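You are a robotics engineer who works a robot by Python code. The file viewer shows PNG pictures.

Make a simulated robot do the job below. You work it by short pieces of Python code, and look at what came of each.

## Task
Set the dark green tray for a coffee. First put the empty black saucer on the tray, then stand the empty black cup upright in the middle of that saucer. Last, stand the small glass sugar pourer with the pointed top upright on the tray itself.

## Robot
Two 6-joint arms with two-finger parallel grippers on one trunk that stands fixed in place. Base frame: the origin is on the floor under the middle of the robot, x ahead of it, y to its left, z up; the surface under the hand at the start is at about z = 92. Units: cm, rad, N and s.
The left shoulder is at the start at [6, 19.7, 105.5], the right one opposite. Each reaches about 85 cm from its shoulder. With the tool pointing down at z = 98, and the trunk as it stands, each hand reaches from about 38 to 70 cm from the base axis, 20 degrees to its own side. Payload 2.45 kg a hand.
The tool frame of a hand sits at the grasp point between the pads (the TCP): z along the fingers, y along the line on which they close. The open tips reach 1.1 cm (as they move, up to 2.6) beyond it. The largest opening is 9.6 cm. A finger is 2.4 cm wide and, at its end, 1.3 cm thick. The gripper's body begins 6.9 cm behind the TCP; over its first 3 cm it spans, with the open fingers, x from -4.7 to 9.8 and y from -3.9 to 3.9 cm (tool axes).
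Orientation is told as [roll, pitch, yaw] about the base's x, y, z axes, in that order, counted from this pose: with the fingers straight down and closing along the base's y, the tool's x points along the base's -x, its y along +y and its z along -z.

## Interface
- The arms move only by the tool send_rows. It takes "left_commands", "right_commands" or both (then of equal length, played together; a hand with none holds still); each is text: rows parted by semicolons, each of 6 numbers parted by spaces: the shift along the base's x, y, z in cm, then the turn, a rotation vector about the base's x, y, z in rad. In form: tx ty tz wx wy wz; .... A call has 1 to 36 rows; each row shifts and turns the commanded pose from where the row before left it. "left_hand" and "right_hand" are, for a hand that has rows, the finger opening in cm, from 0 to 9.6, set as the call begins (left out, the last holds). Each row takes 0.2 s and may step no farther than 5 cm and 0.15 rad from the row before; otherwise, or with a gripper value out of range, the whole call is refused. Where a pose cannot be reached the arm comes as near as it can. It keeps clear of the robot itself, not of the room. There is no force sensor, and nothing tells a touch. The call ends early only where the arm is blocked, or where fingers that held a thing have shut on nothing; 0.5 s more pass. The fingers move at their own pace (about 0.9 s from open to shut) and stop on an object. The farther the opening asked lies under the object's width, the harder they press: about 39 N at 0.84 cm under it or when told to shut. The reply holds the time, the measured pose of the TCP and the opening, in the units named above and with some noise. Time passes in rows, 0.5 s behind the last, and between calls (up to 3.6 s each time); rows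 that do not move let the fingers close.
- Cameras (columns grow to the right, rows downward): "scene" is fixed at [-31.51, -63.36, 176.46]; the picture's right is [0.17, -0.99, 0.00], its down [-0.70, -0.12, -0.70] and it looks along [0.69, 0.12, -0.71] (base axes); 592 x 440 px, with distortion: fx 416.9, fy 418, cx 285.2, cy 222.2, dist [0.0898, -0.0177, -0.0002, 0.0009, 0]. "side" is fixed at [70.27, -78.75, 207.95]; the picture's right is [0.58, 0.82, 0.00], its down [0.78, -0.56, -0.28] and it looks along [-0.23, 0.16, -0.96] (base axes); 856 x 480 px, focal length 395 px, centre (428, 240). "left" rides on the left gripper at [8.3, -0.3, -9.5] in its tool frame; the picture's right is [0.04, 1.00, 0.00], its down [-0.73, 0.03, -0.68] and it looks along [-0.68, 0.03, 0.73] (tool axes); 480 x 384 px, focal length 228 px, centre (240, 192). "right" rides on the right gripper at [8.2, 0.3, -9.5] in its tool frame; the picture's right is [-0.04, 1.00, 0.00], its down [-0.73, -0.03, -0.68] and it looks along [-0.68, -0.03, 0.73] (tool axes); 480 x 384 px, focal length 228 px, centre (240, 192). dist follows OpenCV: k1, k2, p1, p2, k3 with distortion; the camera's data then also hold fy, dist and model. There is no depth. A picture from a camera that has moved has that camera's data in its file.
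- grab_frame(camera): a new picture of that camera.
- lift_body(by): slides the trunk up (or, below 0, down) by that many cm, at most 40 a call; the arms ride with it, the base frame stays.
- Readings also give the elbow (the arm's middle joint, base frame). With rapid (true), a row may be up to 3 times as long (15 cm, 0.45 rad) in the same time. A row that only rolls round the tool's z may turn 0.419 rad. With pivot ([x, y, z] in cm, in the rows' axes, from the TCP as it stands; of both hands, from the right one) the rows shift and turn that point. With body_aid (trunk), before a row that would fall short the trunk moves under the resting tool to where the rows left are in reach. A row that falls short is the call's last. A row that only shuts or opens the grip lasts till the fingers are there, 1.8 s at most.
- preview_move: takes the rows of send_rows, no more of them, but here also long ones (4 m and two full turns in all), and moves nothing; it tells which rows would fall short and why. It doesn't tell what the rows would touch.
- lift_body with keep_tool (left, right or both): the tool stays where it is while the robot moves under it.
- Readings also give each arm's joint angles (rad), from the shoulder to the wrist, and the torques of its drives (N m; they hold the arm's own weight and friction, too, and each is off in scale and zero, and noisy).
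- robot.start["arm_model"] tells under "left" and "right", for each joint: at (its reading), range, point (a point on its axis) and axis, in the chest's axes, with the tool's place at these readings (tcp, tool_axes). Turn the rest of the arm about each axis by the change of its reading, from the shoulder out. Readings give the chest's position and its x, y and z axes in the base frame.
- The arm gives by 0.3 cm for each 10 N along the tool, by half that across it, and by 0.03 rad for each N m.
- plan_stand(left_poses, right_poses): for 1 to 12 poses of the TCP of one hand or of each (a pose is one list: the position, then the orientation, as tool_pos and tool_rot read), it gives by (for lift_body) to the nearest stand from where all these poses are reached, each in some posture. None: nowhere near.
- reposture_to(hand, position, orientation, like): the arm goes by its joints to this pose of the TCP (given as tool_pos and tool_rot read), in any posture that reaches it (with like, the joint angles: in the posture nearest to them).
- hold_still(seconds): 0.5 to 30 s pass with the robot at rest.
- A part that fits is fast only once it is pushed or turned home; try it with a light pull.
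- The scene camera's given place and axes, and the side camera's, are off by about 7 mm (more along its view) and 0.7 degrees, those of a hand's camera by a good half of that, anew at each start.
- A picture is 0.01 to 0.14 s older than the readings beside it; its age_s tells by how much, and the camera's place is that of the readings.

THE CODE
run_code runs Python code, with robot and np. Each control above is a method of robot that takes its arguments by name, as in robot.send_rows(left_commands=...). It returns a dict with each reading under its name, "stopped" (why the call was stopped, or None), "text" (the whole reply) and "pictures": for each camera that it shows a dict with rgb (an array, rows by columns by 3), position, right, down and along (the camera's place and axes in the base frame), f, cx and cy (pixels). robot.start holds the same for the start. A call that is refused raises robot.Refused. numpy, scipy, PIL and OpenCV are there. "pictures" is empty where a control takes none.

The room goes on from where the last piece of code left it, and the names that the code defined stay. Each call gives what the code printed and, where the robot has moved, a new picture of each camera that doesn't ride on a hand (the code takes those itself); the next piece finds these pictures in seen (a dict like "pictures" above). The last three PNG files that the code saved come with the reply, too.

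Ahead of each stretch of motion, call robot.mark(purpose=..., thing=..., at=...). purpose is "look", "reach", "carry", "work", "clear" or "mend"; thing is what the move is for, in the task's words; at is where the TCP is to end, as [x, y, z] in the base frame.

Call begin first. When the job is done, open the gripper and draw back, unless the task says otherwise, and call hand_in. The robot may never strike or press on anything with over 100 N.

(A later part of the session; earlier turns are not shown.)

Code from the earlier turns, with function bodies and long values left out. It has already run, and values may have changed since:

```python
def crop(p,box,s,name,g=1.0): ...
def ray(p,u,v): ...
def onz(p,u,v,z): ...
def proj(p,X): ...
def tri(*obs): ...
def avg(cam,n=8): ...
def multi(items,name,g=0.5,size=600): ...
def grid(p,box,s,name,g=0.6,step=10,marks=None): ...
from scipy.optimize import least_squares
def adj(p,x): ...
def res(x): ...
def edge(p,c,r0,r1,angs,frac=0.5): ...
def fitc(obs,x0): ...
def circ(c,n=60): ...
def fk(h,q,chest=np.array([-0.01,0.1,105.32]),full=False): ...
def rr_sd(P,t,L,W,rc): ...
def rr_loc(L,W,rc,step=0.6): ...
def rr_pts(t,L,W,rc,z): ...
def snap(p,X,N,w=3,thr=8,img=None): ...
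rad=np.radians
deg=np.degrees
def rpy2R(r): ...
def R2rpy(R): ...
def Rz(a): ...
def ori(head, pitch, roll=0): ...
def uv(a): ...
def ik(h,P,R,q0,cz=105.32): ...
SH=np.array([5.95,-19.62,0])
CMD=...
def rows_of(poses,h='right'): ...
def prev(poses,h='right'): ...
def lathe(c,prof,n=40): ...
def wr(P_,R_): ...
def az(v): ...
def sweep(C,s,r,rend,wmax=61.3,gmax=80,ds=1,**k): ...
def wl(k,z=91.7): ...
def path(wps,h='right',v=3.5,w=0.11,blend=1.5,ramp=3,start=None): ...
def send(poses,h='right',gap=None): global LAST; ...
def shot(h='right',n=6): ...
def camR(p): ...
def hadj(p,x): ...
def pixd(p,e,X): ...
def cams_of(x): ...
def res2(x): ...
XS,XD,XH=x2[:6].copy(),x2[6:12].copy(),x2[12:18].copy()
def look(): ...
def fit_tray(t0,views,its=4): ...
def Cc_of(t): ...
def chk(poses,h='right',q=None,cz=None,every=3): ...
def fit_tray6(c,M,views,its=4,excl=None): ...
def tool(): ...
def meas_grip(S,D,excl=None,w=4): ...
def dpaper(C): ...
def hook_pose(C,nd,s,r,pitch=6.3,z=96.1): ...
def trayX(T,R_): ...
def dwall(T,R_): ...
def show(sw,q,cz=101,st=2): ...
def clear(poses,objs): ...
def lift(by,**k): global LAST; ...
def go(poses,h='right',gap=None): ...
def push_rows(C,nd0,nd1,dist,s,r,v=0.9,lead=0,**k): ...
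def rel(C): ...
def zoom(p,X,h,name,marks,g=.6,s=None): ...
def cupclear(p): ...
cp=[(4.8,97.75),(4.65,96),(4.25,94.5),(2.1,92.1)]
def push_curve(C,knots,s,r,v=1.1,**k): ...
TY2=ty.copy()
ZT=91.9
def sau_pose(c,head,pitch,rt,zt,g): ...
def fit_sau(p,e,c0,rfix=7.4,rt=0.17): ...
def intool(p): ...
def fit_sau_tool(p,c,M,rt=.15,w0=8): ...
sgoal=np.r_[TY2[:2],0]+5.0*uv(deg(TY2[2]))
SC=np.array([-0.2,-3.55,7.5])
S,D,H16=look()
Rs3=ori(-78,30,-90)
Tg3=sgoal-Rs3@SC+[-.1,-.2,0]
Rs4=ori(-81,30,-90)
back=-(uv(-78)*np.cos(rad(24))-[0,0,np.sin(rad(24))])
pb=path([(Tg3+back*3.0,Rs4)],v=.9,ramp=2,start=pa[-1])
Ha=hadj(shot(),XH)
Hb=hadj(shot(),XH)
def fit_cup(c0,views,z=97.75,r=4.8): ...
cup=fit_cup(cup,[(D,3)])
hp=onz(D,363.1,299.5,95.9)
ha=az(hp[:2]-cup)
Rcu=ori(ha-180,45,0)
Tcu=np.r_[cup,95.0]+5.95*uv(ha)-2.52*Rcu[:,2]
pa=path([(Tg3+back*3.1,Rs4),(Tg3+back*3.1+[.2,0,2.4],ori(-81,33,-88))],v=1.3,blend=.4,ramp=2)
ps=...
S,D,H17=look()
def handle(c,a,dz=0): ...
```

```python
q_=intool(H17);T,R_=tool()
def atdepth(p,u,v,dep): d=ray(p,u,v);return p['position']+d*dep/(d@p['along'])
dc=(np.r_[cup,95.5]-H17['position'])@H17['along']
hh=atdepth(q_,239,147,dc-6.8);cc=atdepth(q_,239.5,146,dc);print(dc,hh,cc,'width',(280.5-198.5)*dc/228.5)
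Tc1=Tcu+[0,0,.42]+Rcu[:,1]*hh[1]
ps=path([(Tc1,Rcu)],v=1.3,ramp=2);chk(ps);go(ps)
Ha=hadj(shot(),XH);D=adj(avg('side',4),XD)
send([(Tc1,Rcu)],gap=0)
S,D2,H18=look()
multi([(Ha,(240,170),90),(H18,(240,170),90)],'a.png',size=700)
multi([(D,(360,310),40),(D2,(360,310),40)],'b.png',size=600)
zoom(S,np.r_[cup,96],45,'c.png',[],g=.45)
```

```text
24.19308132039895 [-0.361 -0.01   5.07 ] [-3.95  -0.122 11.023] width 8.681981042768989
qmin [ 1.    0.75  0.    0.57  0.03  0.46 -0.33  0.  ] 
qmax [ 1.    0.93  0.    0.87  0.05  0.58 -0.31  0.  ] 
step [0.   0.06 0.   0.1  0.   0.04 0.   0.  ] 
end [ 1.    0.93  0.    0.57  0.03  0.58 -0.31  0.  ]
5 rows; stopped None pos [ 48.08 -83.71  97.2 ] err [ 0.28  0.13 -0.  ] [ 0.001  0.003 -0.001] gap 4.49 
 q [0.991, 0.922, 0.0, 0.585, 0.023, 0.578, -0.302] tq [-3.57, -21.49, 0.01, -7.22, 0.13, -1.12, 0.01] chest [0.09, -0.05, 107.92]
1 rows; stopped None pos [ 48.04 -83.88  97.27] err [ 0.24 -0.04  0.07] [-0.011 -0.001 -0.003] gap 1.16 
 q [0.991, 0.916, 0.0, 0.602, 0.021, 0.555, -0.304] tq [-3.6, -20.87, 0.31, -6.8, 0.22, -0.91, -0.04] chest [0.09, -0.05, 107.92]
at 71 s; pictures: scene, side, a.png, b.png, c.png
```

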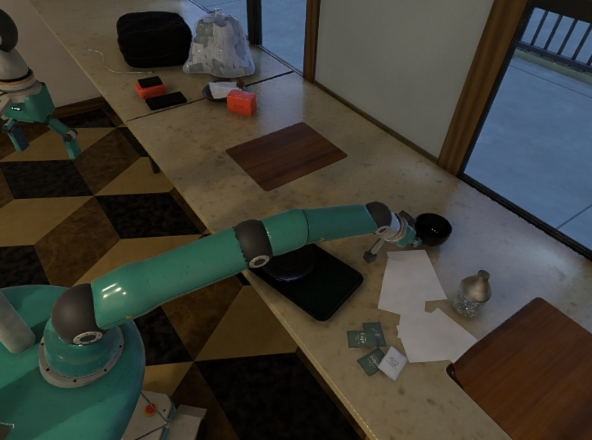

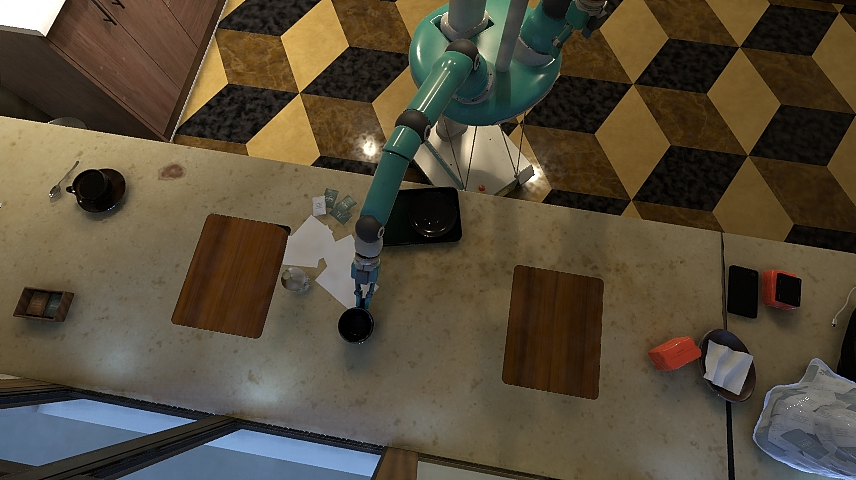

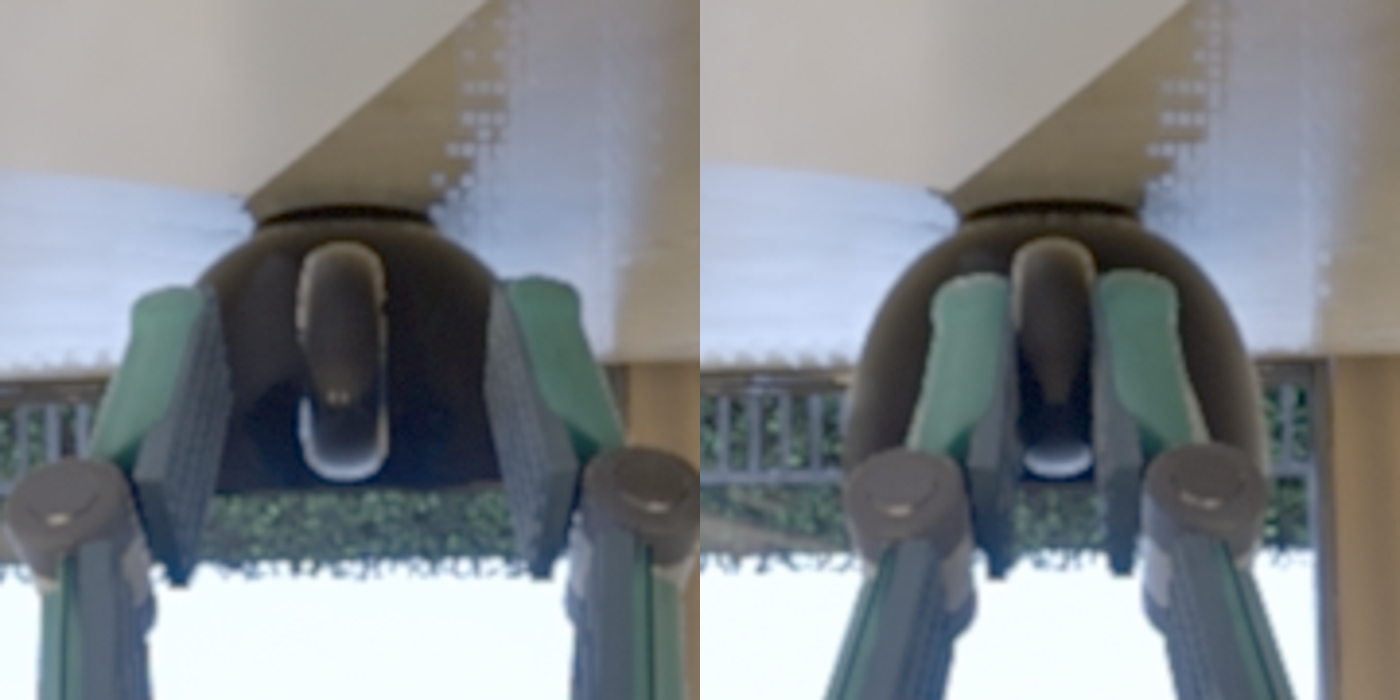

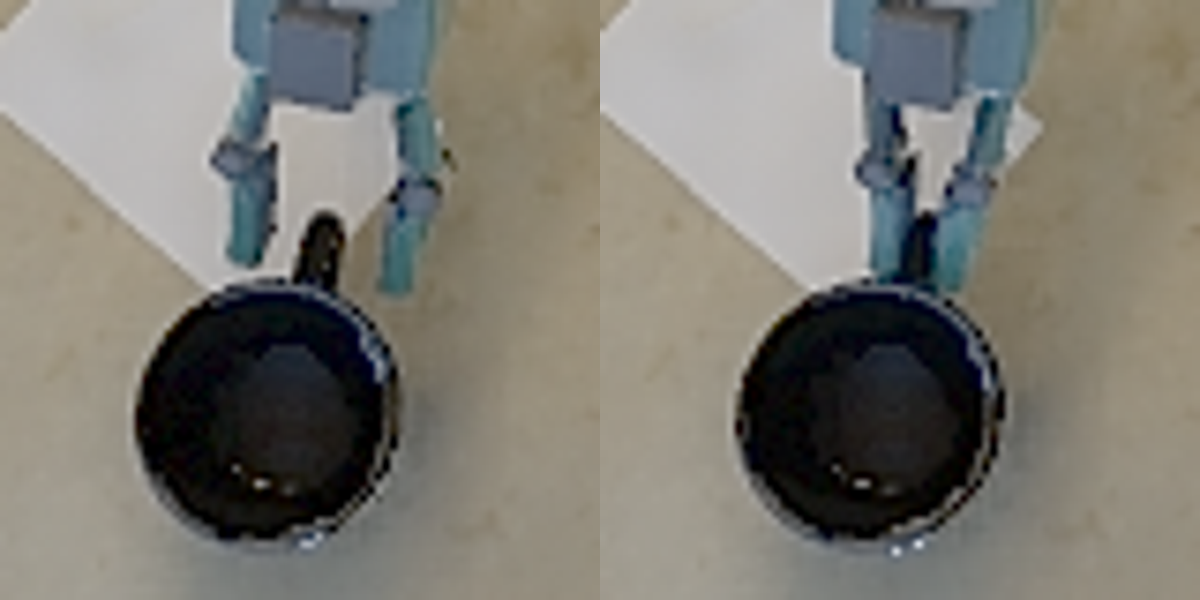

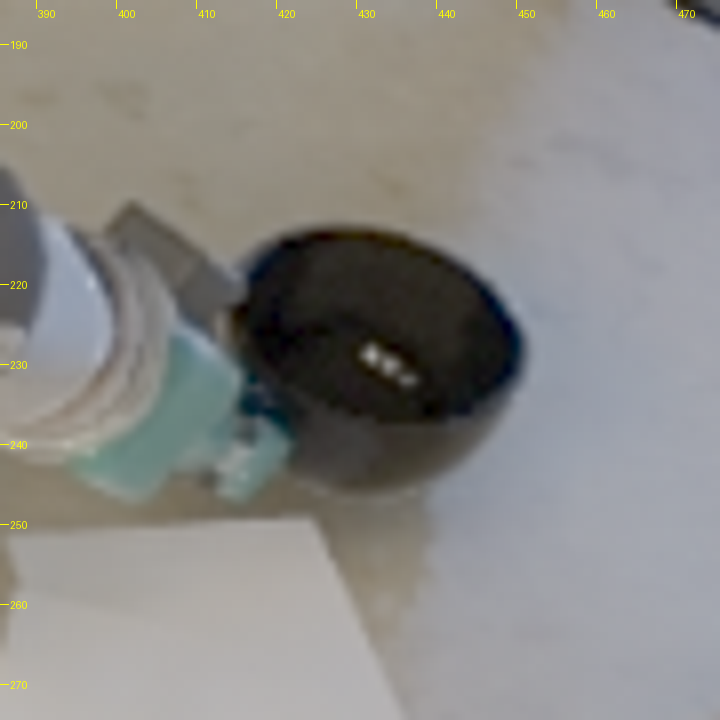

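```python
X=circ([*sgoal[:2],94.45,7.4],90);N=(X-[*sgoal[:2],94.45])/7.4
e=snap(D2,X,N,3.5,2,img=-np.minimum(D2['rgb'][...,0],32))
s=least_squares(lambda a:pixd(D2,e,circ([a[0],a[1],94.45,a[2]],90)),[*sgoal[:2],7.4],loss='cauchy',f_scale=.5);sau2=np.r_[s.x[:2],94.45,7.4];print(s.x,len(e))
zoom(D2,sau2[:3],35,'b.png',[('red',circ(sau2))],g=.4)
assert np.linalg.norm(sau2[:2]-sgoal[:2])<1
Rp_=ori(-20,44.5,0);Tp_=np.r_[sau2[:2],97.2+1.0]-7.6*uv(-20)-[.3,0,0];print(Tp_)
ps=path([(Tc1+[-.8,1.2,5],Rcu),([38,-68,103.5],ori(-27,44.5,0)),(Tp_+[0,0,5],Rp_),(Tp_+[0,0,1.5],Rp_)],v=2.5,w=.07,blend=1.2,ramp=4);chk(ps);print(prev(ps))
robot.mark(purpose='carry',thing='empty black cup',at=list(Tp_))
go(path([(Tc1+[-.2,.3,1.5],Rcu)],v=1,ramp=2))
H19=hadj(shot(),XH)
multi([(H18,(240,170),90),(H19,(240,170),90)],'a.png',size=700)
```

```text
[ 38.228 -52.818   7.374] 83
[ 30.787 -50.219  98.2  ]
qmin [ 0.99 -0.15  0.    0.59  0.02  0.36 -2.61  0.  ] 
qmax [ 1.13  0.91  0.    2.45  1.86  0.58 -0.3   0.  ] 
step [0.02 0.1  0.   0.19 0.16 0.08 0.2  0.  ] 
end [ 1.13 -0.07  0.    2.45  1.86  0.44 -2.61  0.  ]
every row is in reach
3 rows; stopped None pos [ 47.98 -83.54  98.55] err [ 0.38  0.   -0.15] [-0.003  0.006 -0.   ] gap 1.16 
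 q [0.986, 0.878, 0.0, 0.628, 0.009, 0.574, -0.291] tq [-4.04, -23.01, 0.2, -8.9, 0.1, -1.46, 0.05] chest [0.12, -0.09, 107.91]
at 72 s; pictures: scene, side, b.png, a.png
```

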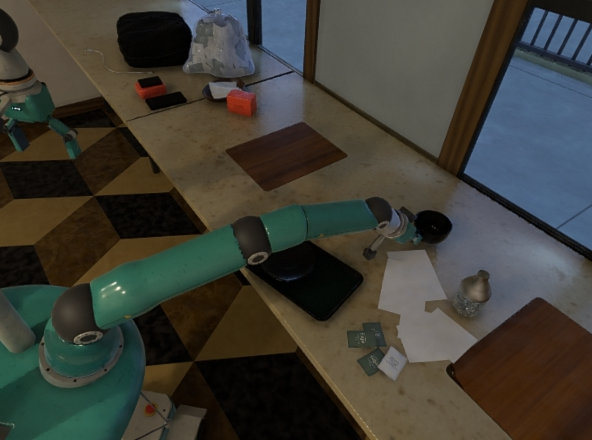

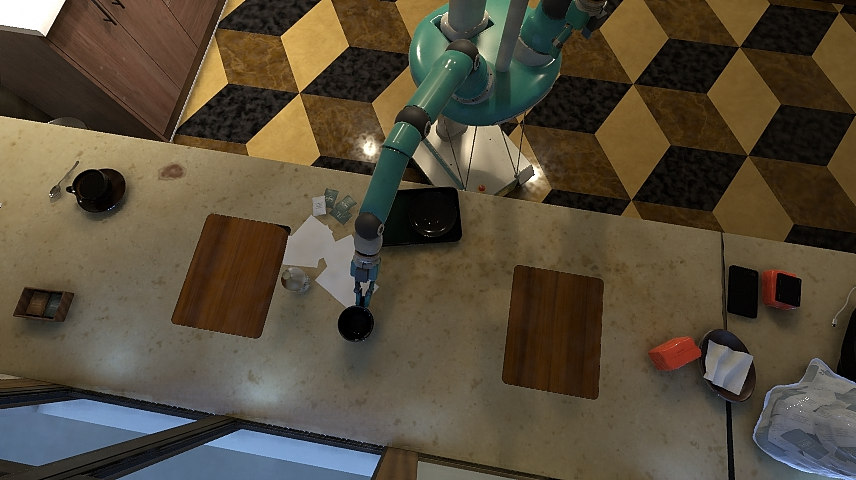

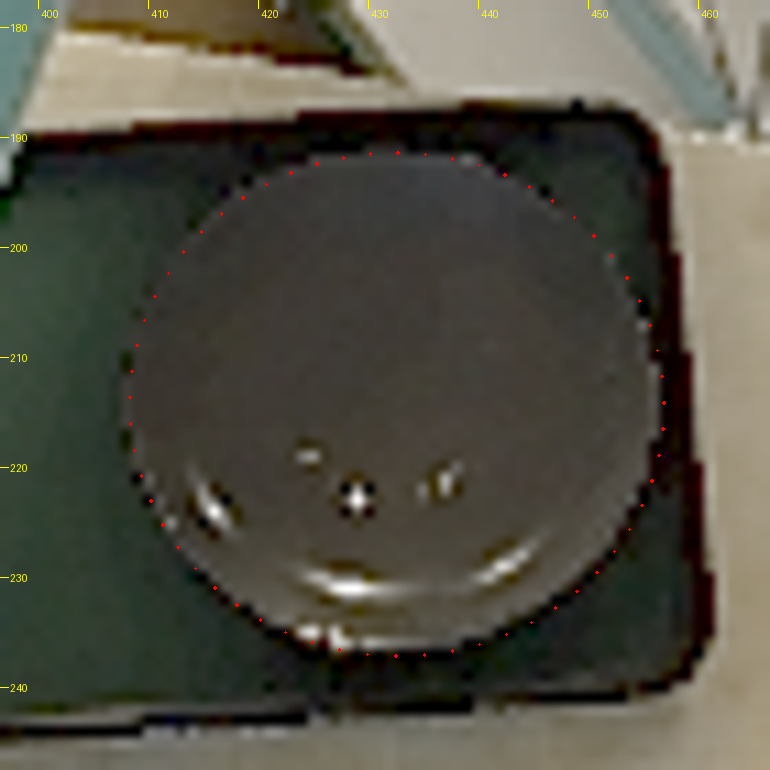

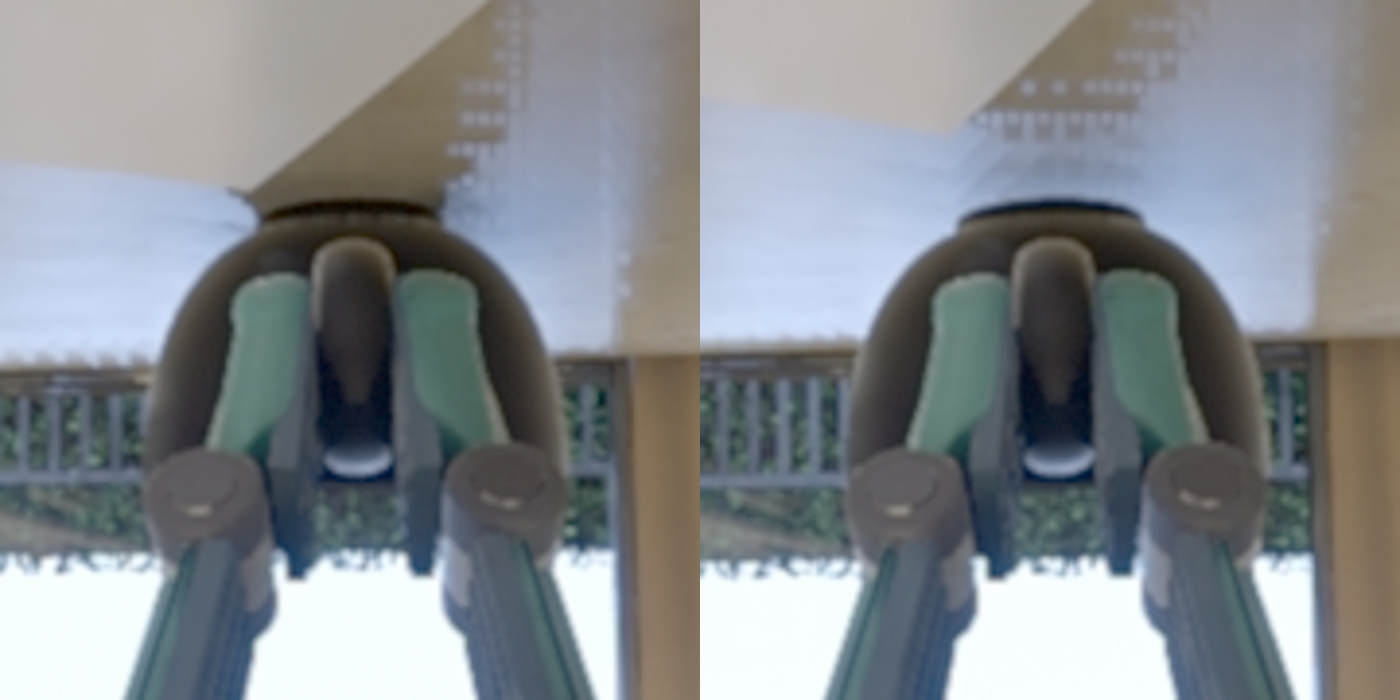

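```python
ps=path([(Tc1+[-1.2,2,5],Rcu),([38,-68,103.5],ori(-27,44.5,0)),(Tp_+[0,0,5],Rp_),(Tp_+[0,0,1.5],Rp_)],v=2.6,w=.07,blend=1.2,ramp=4);chk(ps)
go(ps)
S,D,H20=look();T,R_=tool()
cc=T[:2]+7.6*uv(az(R_[:,2]))[:2];dz=T[2]-97.25
grid(H20,(110,20,370,240),5,'a.png',g=.45,step=20,marks=[('red',circ(sau2,120)),('yellow',circ([*sau2[:2],92.95,2.75])),('cyan',circ([*cc,92.1+dz,2.1]))])
zoom(D,sau2[:3],35,'b.png',[('red',circ(sau2)),('cyan',circ([*cc,97.9+dz,4.8]))],g=.4)
zoom(S,sau2[:3],45,'c.png',[('red',circ(sau2)),('cyan',circ([*cc,97.9+dz,4.8]))],g=.4)
```

```text
qmin [ 0.98 -0.15  0.    0.65  0.02  0.35 -2.61  0.  ] 
qmax [ 1.13  0.86  0.    2.45  1.86  0.57 -0.3   0.  ] 
step [0.02 0.1  0.   0.19 0.18 0.07 0.22 0.  ] 
end [ 1.13 -0.07  0.    2.45  1.86  0.44 -2.61  0.  ]
20 rows; stopped None pos [ 31.   -50.23  99.75] err [ 0.21 -0.01  0.05] [-0.006 -0.002 -0.007] gap 1.16 
 q [1.119, -0.075, 0.0, 2.459, 1.894, 0.429, -2.634] tq [-1.42, -10.08, 0.11, -5.61, 0.19, 1.37, 0.02] chest [0.09, -0.08, 107.91]
at 76 s; pictures: scene, side, a.png, b.png, c.png
```

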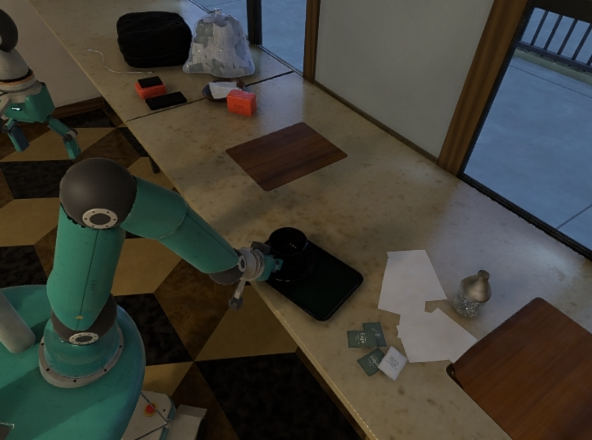

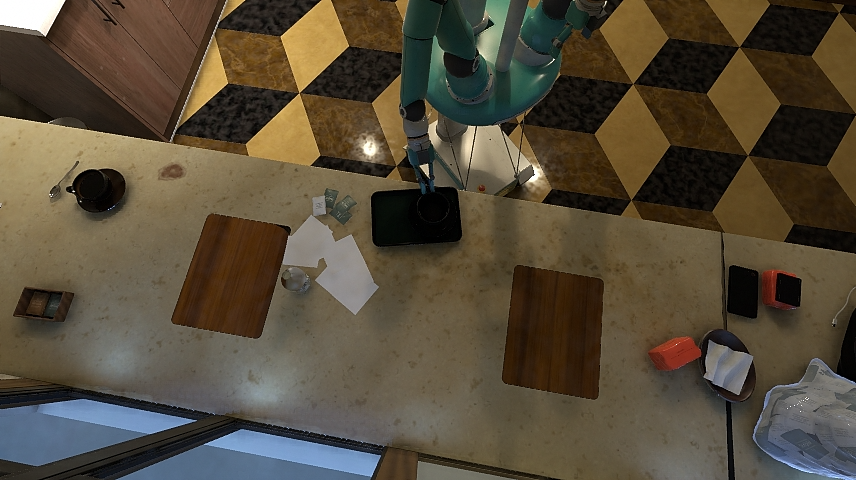

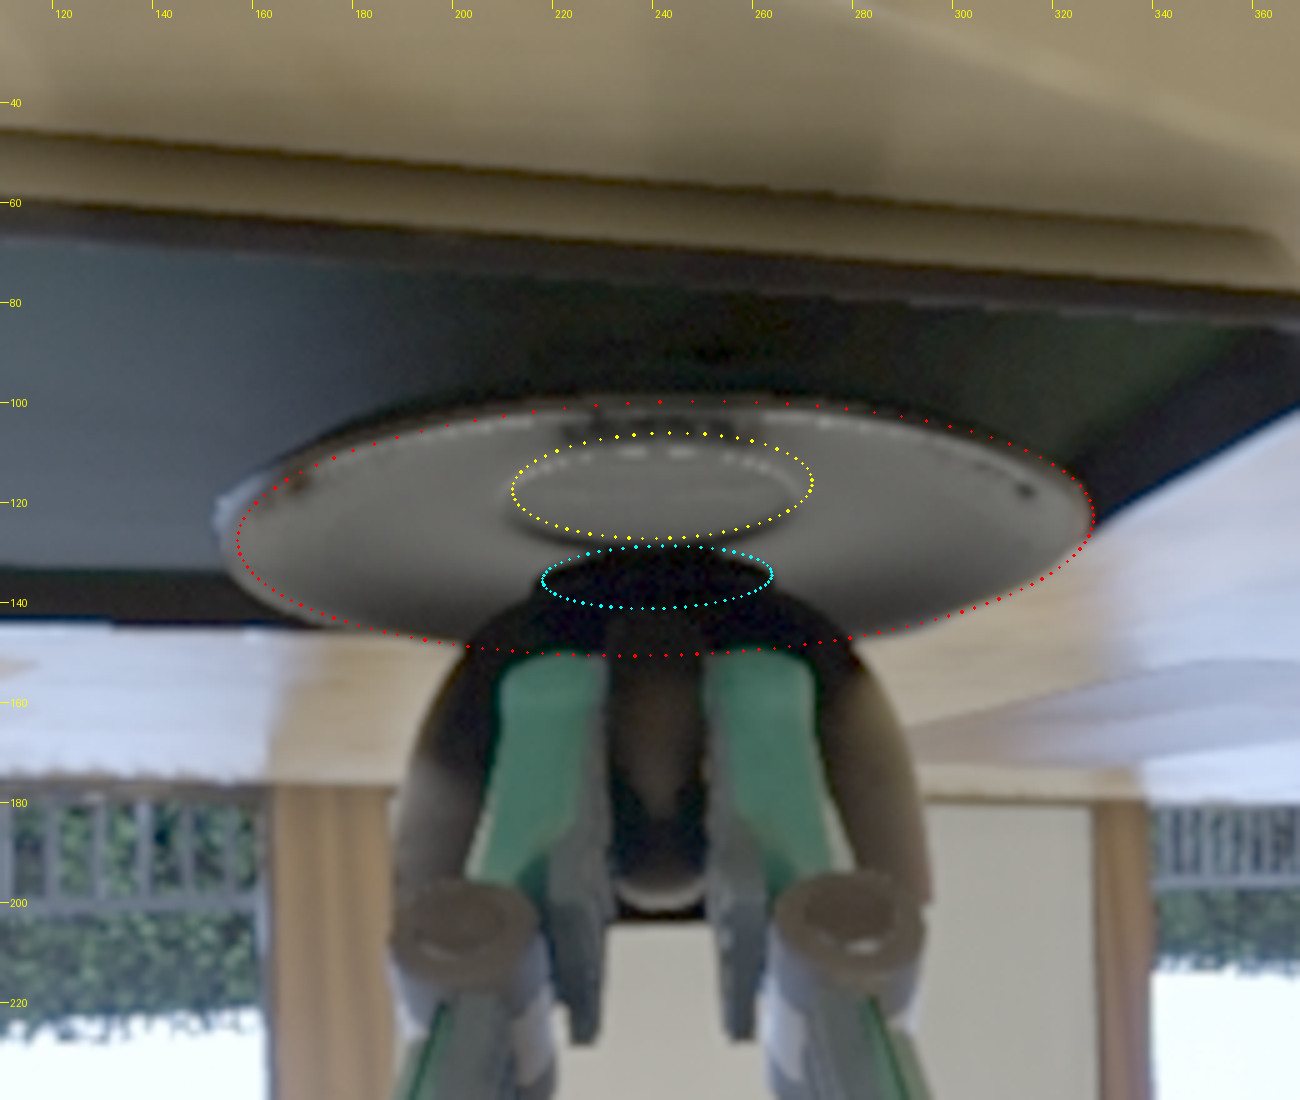

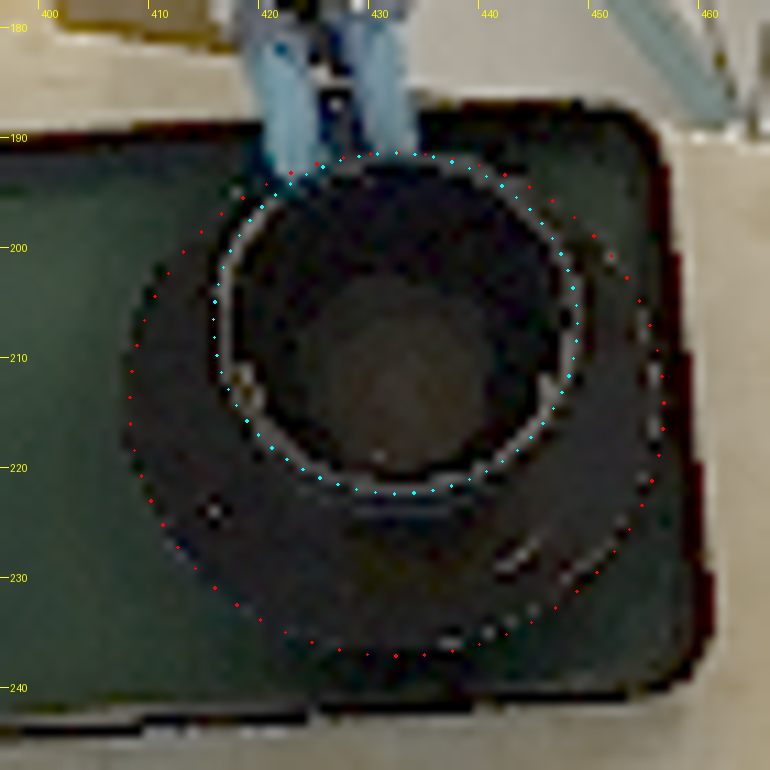

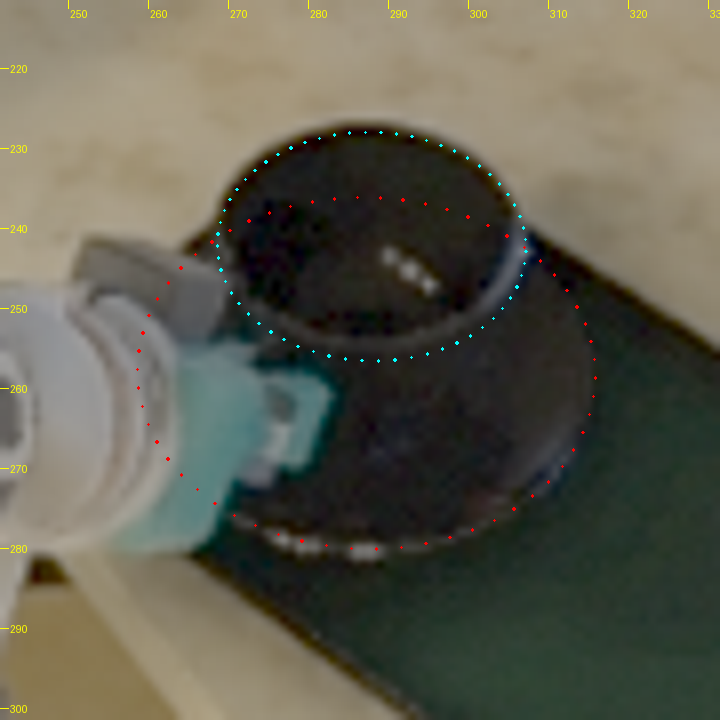

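```python
Tp2=Tp_-0.17*Rp_[:,1]+[0,0,-0.1]
go(path([(Tp2,Rp_)],v=.55,ramp=2))
S,D,H21=look()
grid(H21,(110,60,370,240),5,'a.png',g=.45,step=20)
pour1=np.array([32.6,-96.65])
pgoal=np.r_[TY2[:2],0]-7.55*uv(deg(TY2[2]));print(pgoal)
for hd,hd2,pt,qs in((-60,-32,18,[1.2,1,0,.6,1.2,.3,1.5]),(-58,-25,20,[1.2,1,0,.6,1.2,.3,1.5])):
    Ra=ori(hd,pt,180);Ta=np.r_[pour1,96.6]-.3*uv(hd);Rb=ori(hd2,pt,180);Tb=pgoal+[0,0,97]-.3*uv(hd2)
    q,e=ik('right',Ta,Ra,qs,107.9);print(q,e,np.linalg.norm(wr(Ta,Ra)-SH-[0,0,108]))
    chk(path([(Ta+[0,1,4],Ra),(Tb+[0,0,4],Rb),(Tb,Rb)],start=(Ta,Ra)),q=q)
```

```text
4 rows; stopped None pos [ 31.05 -50.13  98.25] err [0.32 0.25 0.15] [-0.007 -0.006 -0.005] gap 1.16 
 q [1.131, -0.023, 0.0, 2.471, 2.009, 0.466, -2.77] tq [-0.53, -9.81, 0.11, -4.26, -0.02, 1.23, 0.04] chest [0.09, -0.06, 107.92]
[ 31.599 -63.602   0.   ]
[1.296 0.996 0.    0.68  1.981 0.241 0.976] 0.00026038928969302193 60.82692221037357
qmin [1.29 0.28 0.   0.73 2.02 0.24 0.1  0.  ] 
qmax [1.34 0.96 0.   2.24 2.39 1.07 0.94 0.  ] 
step [0.01 0.12 0.   0.22 0.19 0.11 0.22 0.  ] 
end [1.34 0.37 0.   2.24 2.3  1.07 0.1  0.  ]
[1.305 1.011 0.    0.619 1.607 0.256 1.337] 0.00012176509696246804 61.222674348341464
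qmin [1.3  0.29 0.   0.67 1.65 0.25 0.22 0.  ] 
qmax [1.38 0.97 0.   2.16 2.19 1.02 1.29 0.  ] 
step [0.01 0.12 0.   0.22 0.26 0.1  0.29 0.  ] 
end [1.38 0.37 0.   2.16 2.08 1.02 0.22 0.  ]
at 77 s; pictures: scene, side, a.png
```

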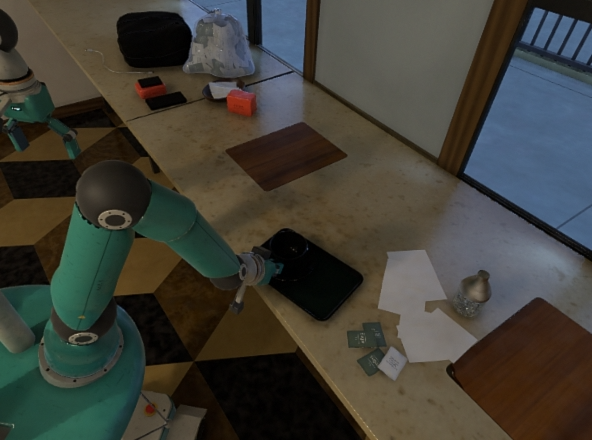

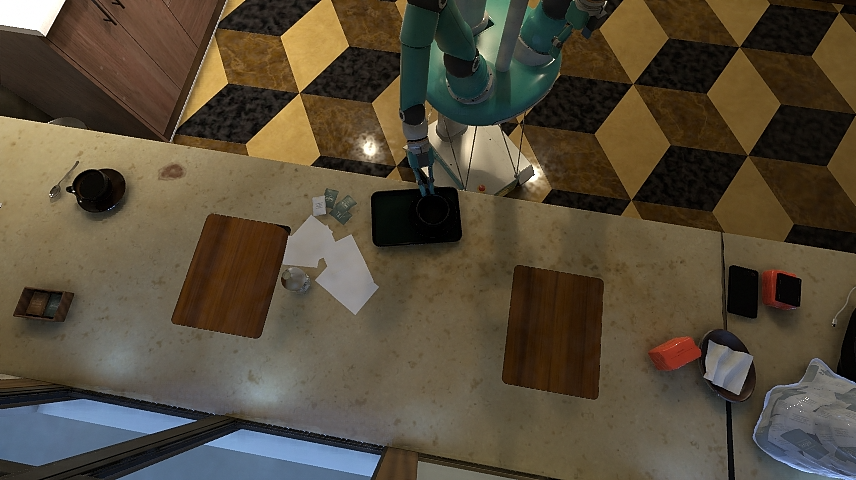

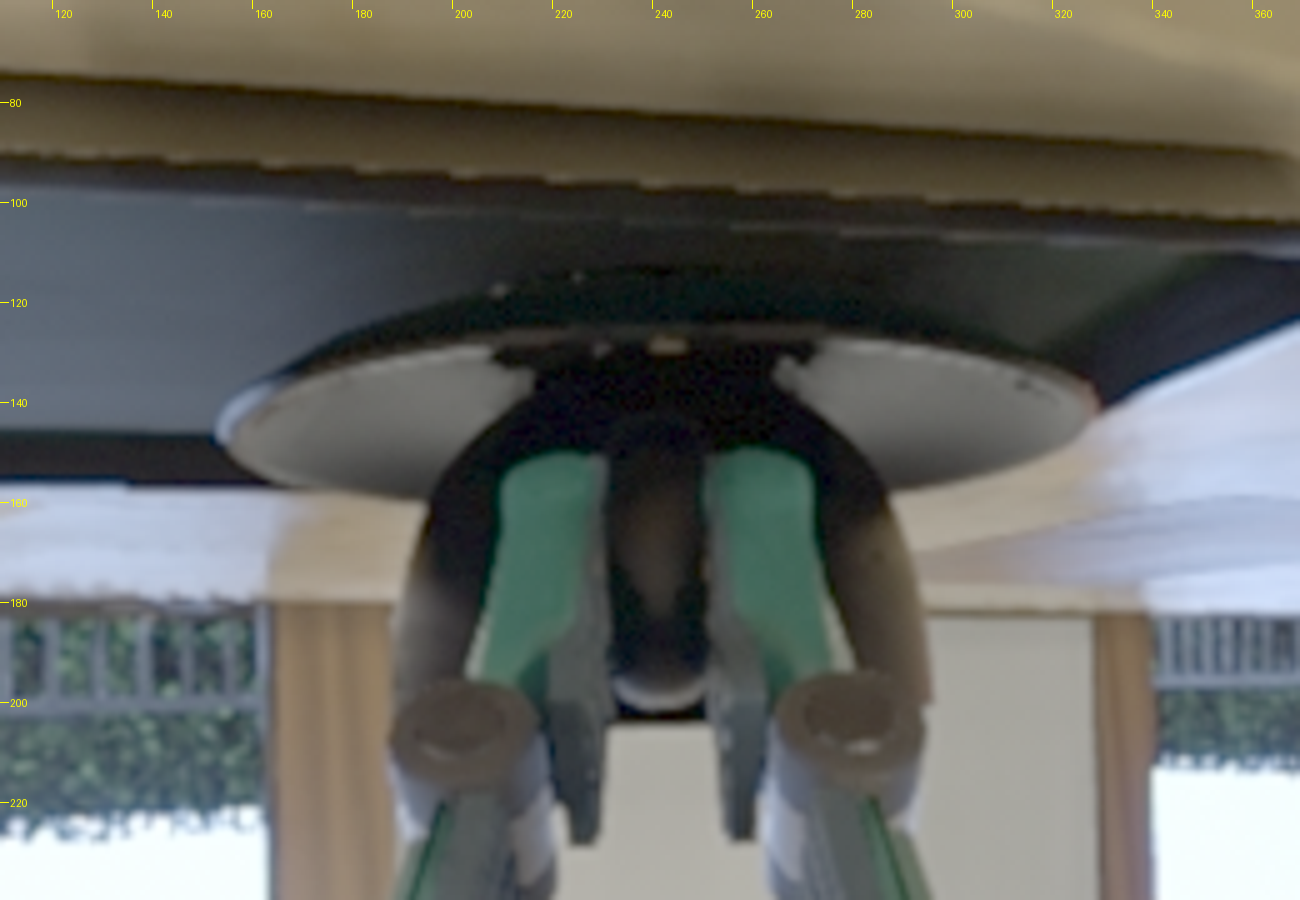

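```python
Tq=Tp2-4.0*Rp_[:,2]+[0,0,.8]
robot.mark(purpose='clear',thing='empty black cup',at=list(Tq))
send([(Tp2,Rp_)],gap=3.2);Ha=hadj(shot(),XH)
go(path([(Tq,Rp_)],v=1.6,ramp=2))
S,D,H22=look()
multi([(Ha,(240,150),100),(H22,(240,130),100)],'a.png',size=700,g=.45)
pp=[(3.1,ZT+.6),(3.3,99.3),(1.1,102.5),(1.1,104.9)]
zoom(S,np.r_[pour1,97],35,'b.png',[('red',lathe(pour1,pp))]);zoom(D,np.r_[pour1,97],25,'c.png',[('red',lathe(pour1,pp))])
Rpo=ori(-59,18,180);Tpo=np.r_[pour1,96.5]-.2*uv(-59)
ps=path([([26,-56,105],ori(-26,42,35)),([24.5,-68,105],ori(-40,32,105)),(Tpo-15*Rpo[:,2]+[0,0,.5],ori(-55,21,170)),(Tpo-7*Rpo[:,2],Rpo)],v=3.3,w=.135,blend=2,ramp=3)
chk(ps);print(len(ps),prev(ps))
```

```text
1 rows; stopped None pos [ 31.09 -50.12  98.25] err [0.36 0.26 0.15] [-0.008  0.003 -0.005] gap 3.18 
 q [1.124, -0.024, 0.0, 2.47, 2.011, 0.452, -2.77] tq [-0.82, -9.16, 0.14, -4.26, 0.12, 1.01, 0.01] chest [0.07, -0.05, 107.91]
4 rows; stopped None pos [ 28.36 -49.18 101.57] err [ 0.31  0.22 -0.13] [-0.008  0.003 -0.007] gap 3.18 
 q [1.196, -0.19, 0.0, 2.501, 1.67, 0.464, -2.447] tq [-0.7, -7.28, 0.16, -5.1, 0.35, 0.89, -0.03] chest [0.08, -0.05, 107.91]
qmin [ 1.23 -0.18  0.    1.25  1.46  0.46 -2.37  0.  ] 
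qmax [1.45 0.71 0.   2.48 2.48 0.67 0.43 0.  ] 
step [0.03 0.09 0.   0.13 0.06 0.04 0.16 0.  ] 
end [1.33 0.71 0.   1.25 2.48 0.46 0.43 0.  ]
30 every row is in reach
at 79 s; pictures: scene, side, a.png, b.png, c.png
```

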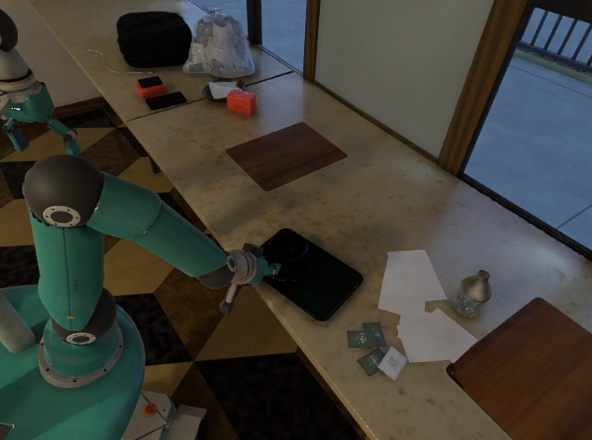

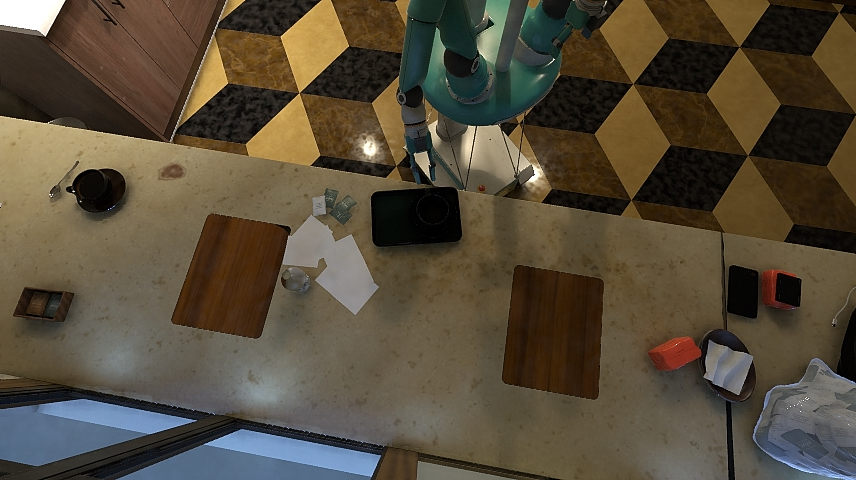

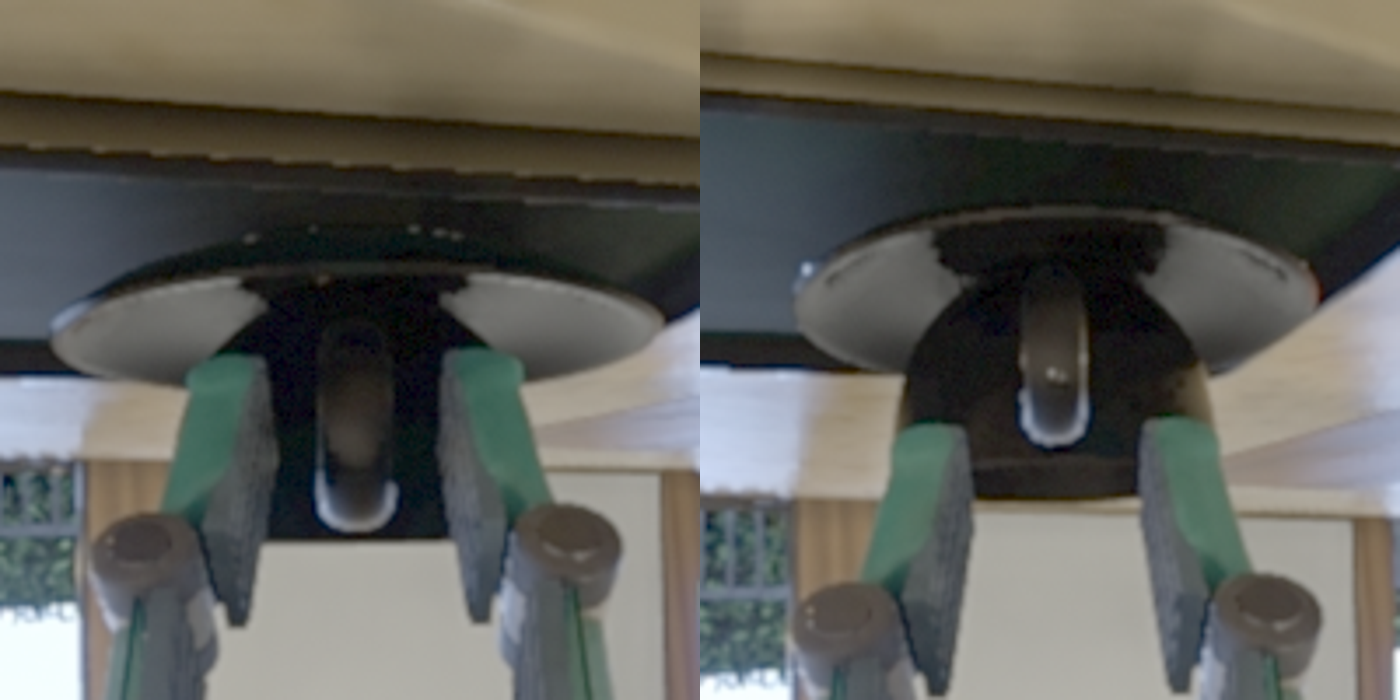

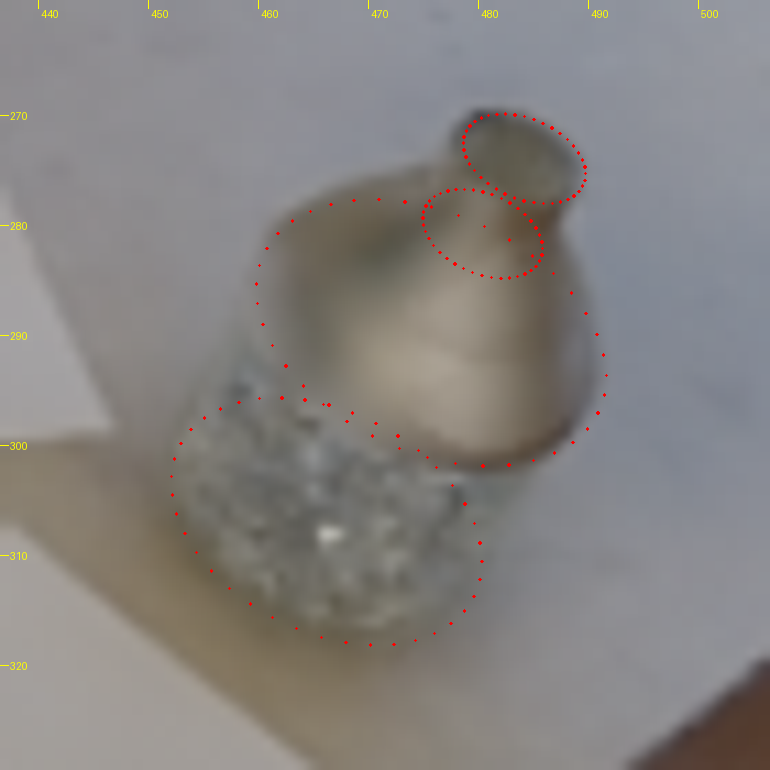

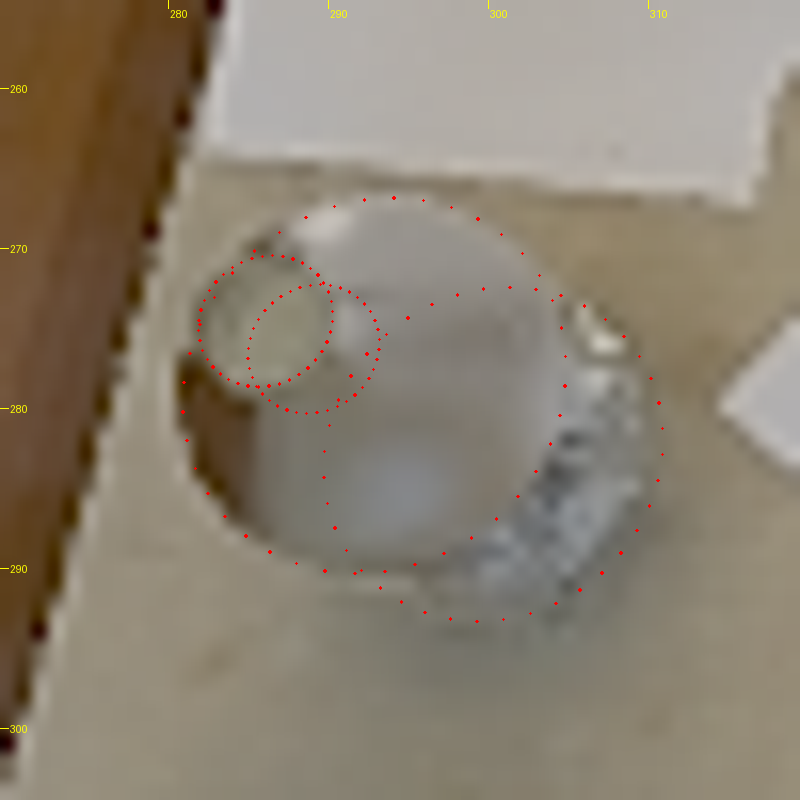

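```python
robot.mark(purpose='reach',thing='glass sugar pourer',at=list(Tpo))
go(ps,gap=9.6)
S,D,H23=look()
grid(H23,(80,0,400,260),4,'a.png',g=.7,step=20,marks=[('red',lathe(pour1,pp))])
```

```text
30 rows; stopped None pos [ 29.37 -90.68  98.68] err [0.3  0.09 0.02] [0.005 0.001 0.007] gap 9.56 
 q [1.33, 0.698, 0.0, 1.257, 2.475, 0.457, 0.433] tq [-1.52, -19.82, 0.18, -6.92, 0.3, 1.45, -0.01] chest [0.09, -0.07, 107.91]
at 86 s; pictures: scene, side, a.png
```

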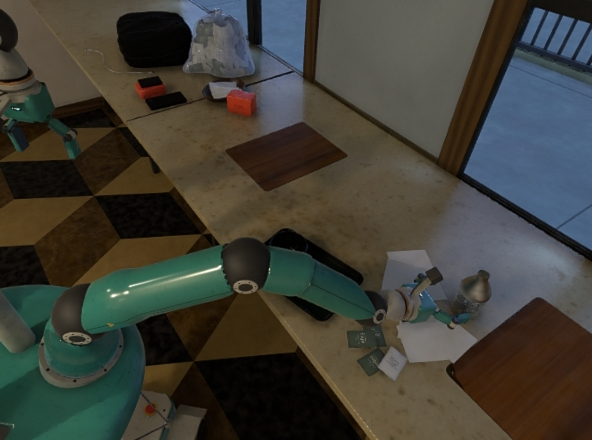

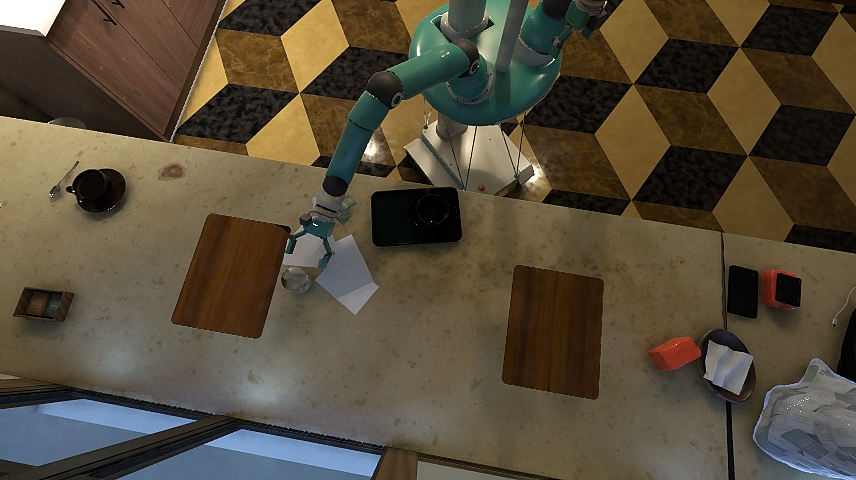

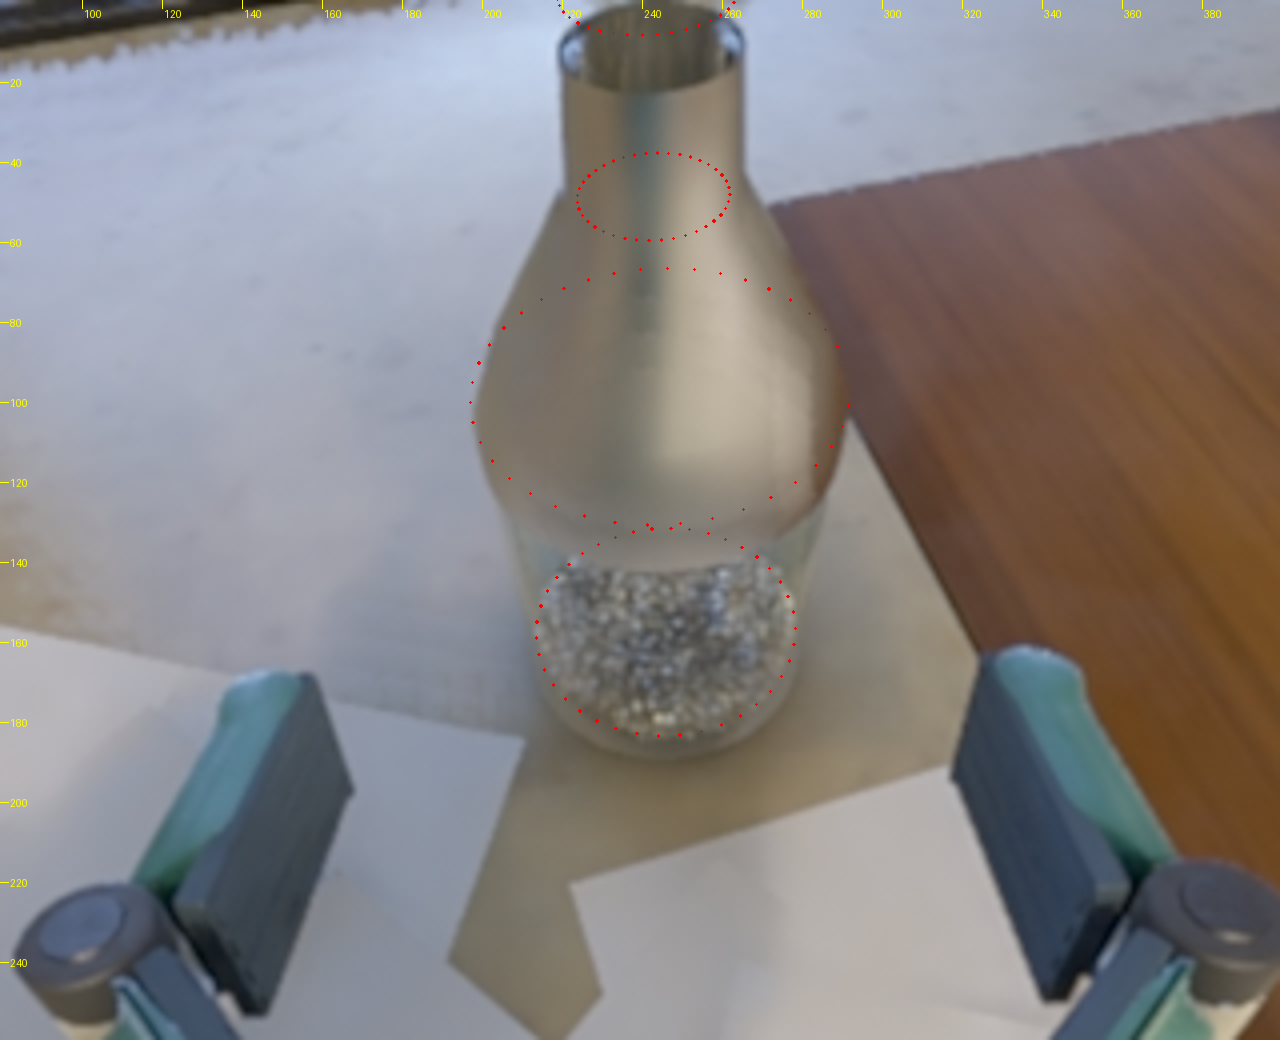

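```python
T,R_=tool();l=R_.T@(np.r_[pour1,96.3]-T);print(l)
Tp1=CMD['right'][0]+R_@(l-[0,0,.35])
ps=path([(Tp1,Rpo)],v=1.7,ramp=2);chk(ps);go(ps)
send([(Tp1,Rpo)],gap=5.7)
S,D,H24=look()
grid(H24,(80,0,400,300),3,'a.png',g=.7,step=20,marks=[('red',lathe(pour1,pp))])
t=fit_tray(TY2,[(D,3)])
```

```text
[-0.135  0.357  7.183]
qmin [1.31 0.73 0.   0.67 1.91 0.26 0.45 0.  ] 
qmax [1.33 1.01 0.   1.2  2.46 0.44 1.04 0.  ] 
step [0.01 0.07 0.   0.14 0.18 0.04 0.19 0.  ] 
end [1.31 1.01 0.   0.67 1.91 0.26 1.04 0.  ]
6 rows; stopped None pos [ 32.52 -96.36  96.4 ] err [0.4  0.1  0.01] [0.002 0.002 0.004] gap 9.56 
 q [1.304, 0.986, 0.0, 0.698, 1.944, 0.269, 1.002] tq [-1.62, -22.01, 0.06, -7.43, 0.34, 0.86, -0.03] chest [0.08, -0.05, 107.92]
1 rows; stopped None pos [ 32.6  -96.35  96.43] err [0.48 0.11 0.04] [0.002 0.003 0.006] gap 6.29 
 q [1.304, 0.993, 0.0, 0.686, 1.918, 0.265, 1.03] tq [-1.63, -22.09, 0.29, -7.3, 0.36, 0.77, -0.05] chest [0.09, -0.06, 107.91]
tray [ 35.554 -57.179] 58.66 0.2 [138]
at 88 s; pictures: scene, side, a.png
```

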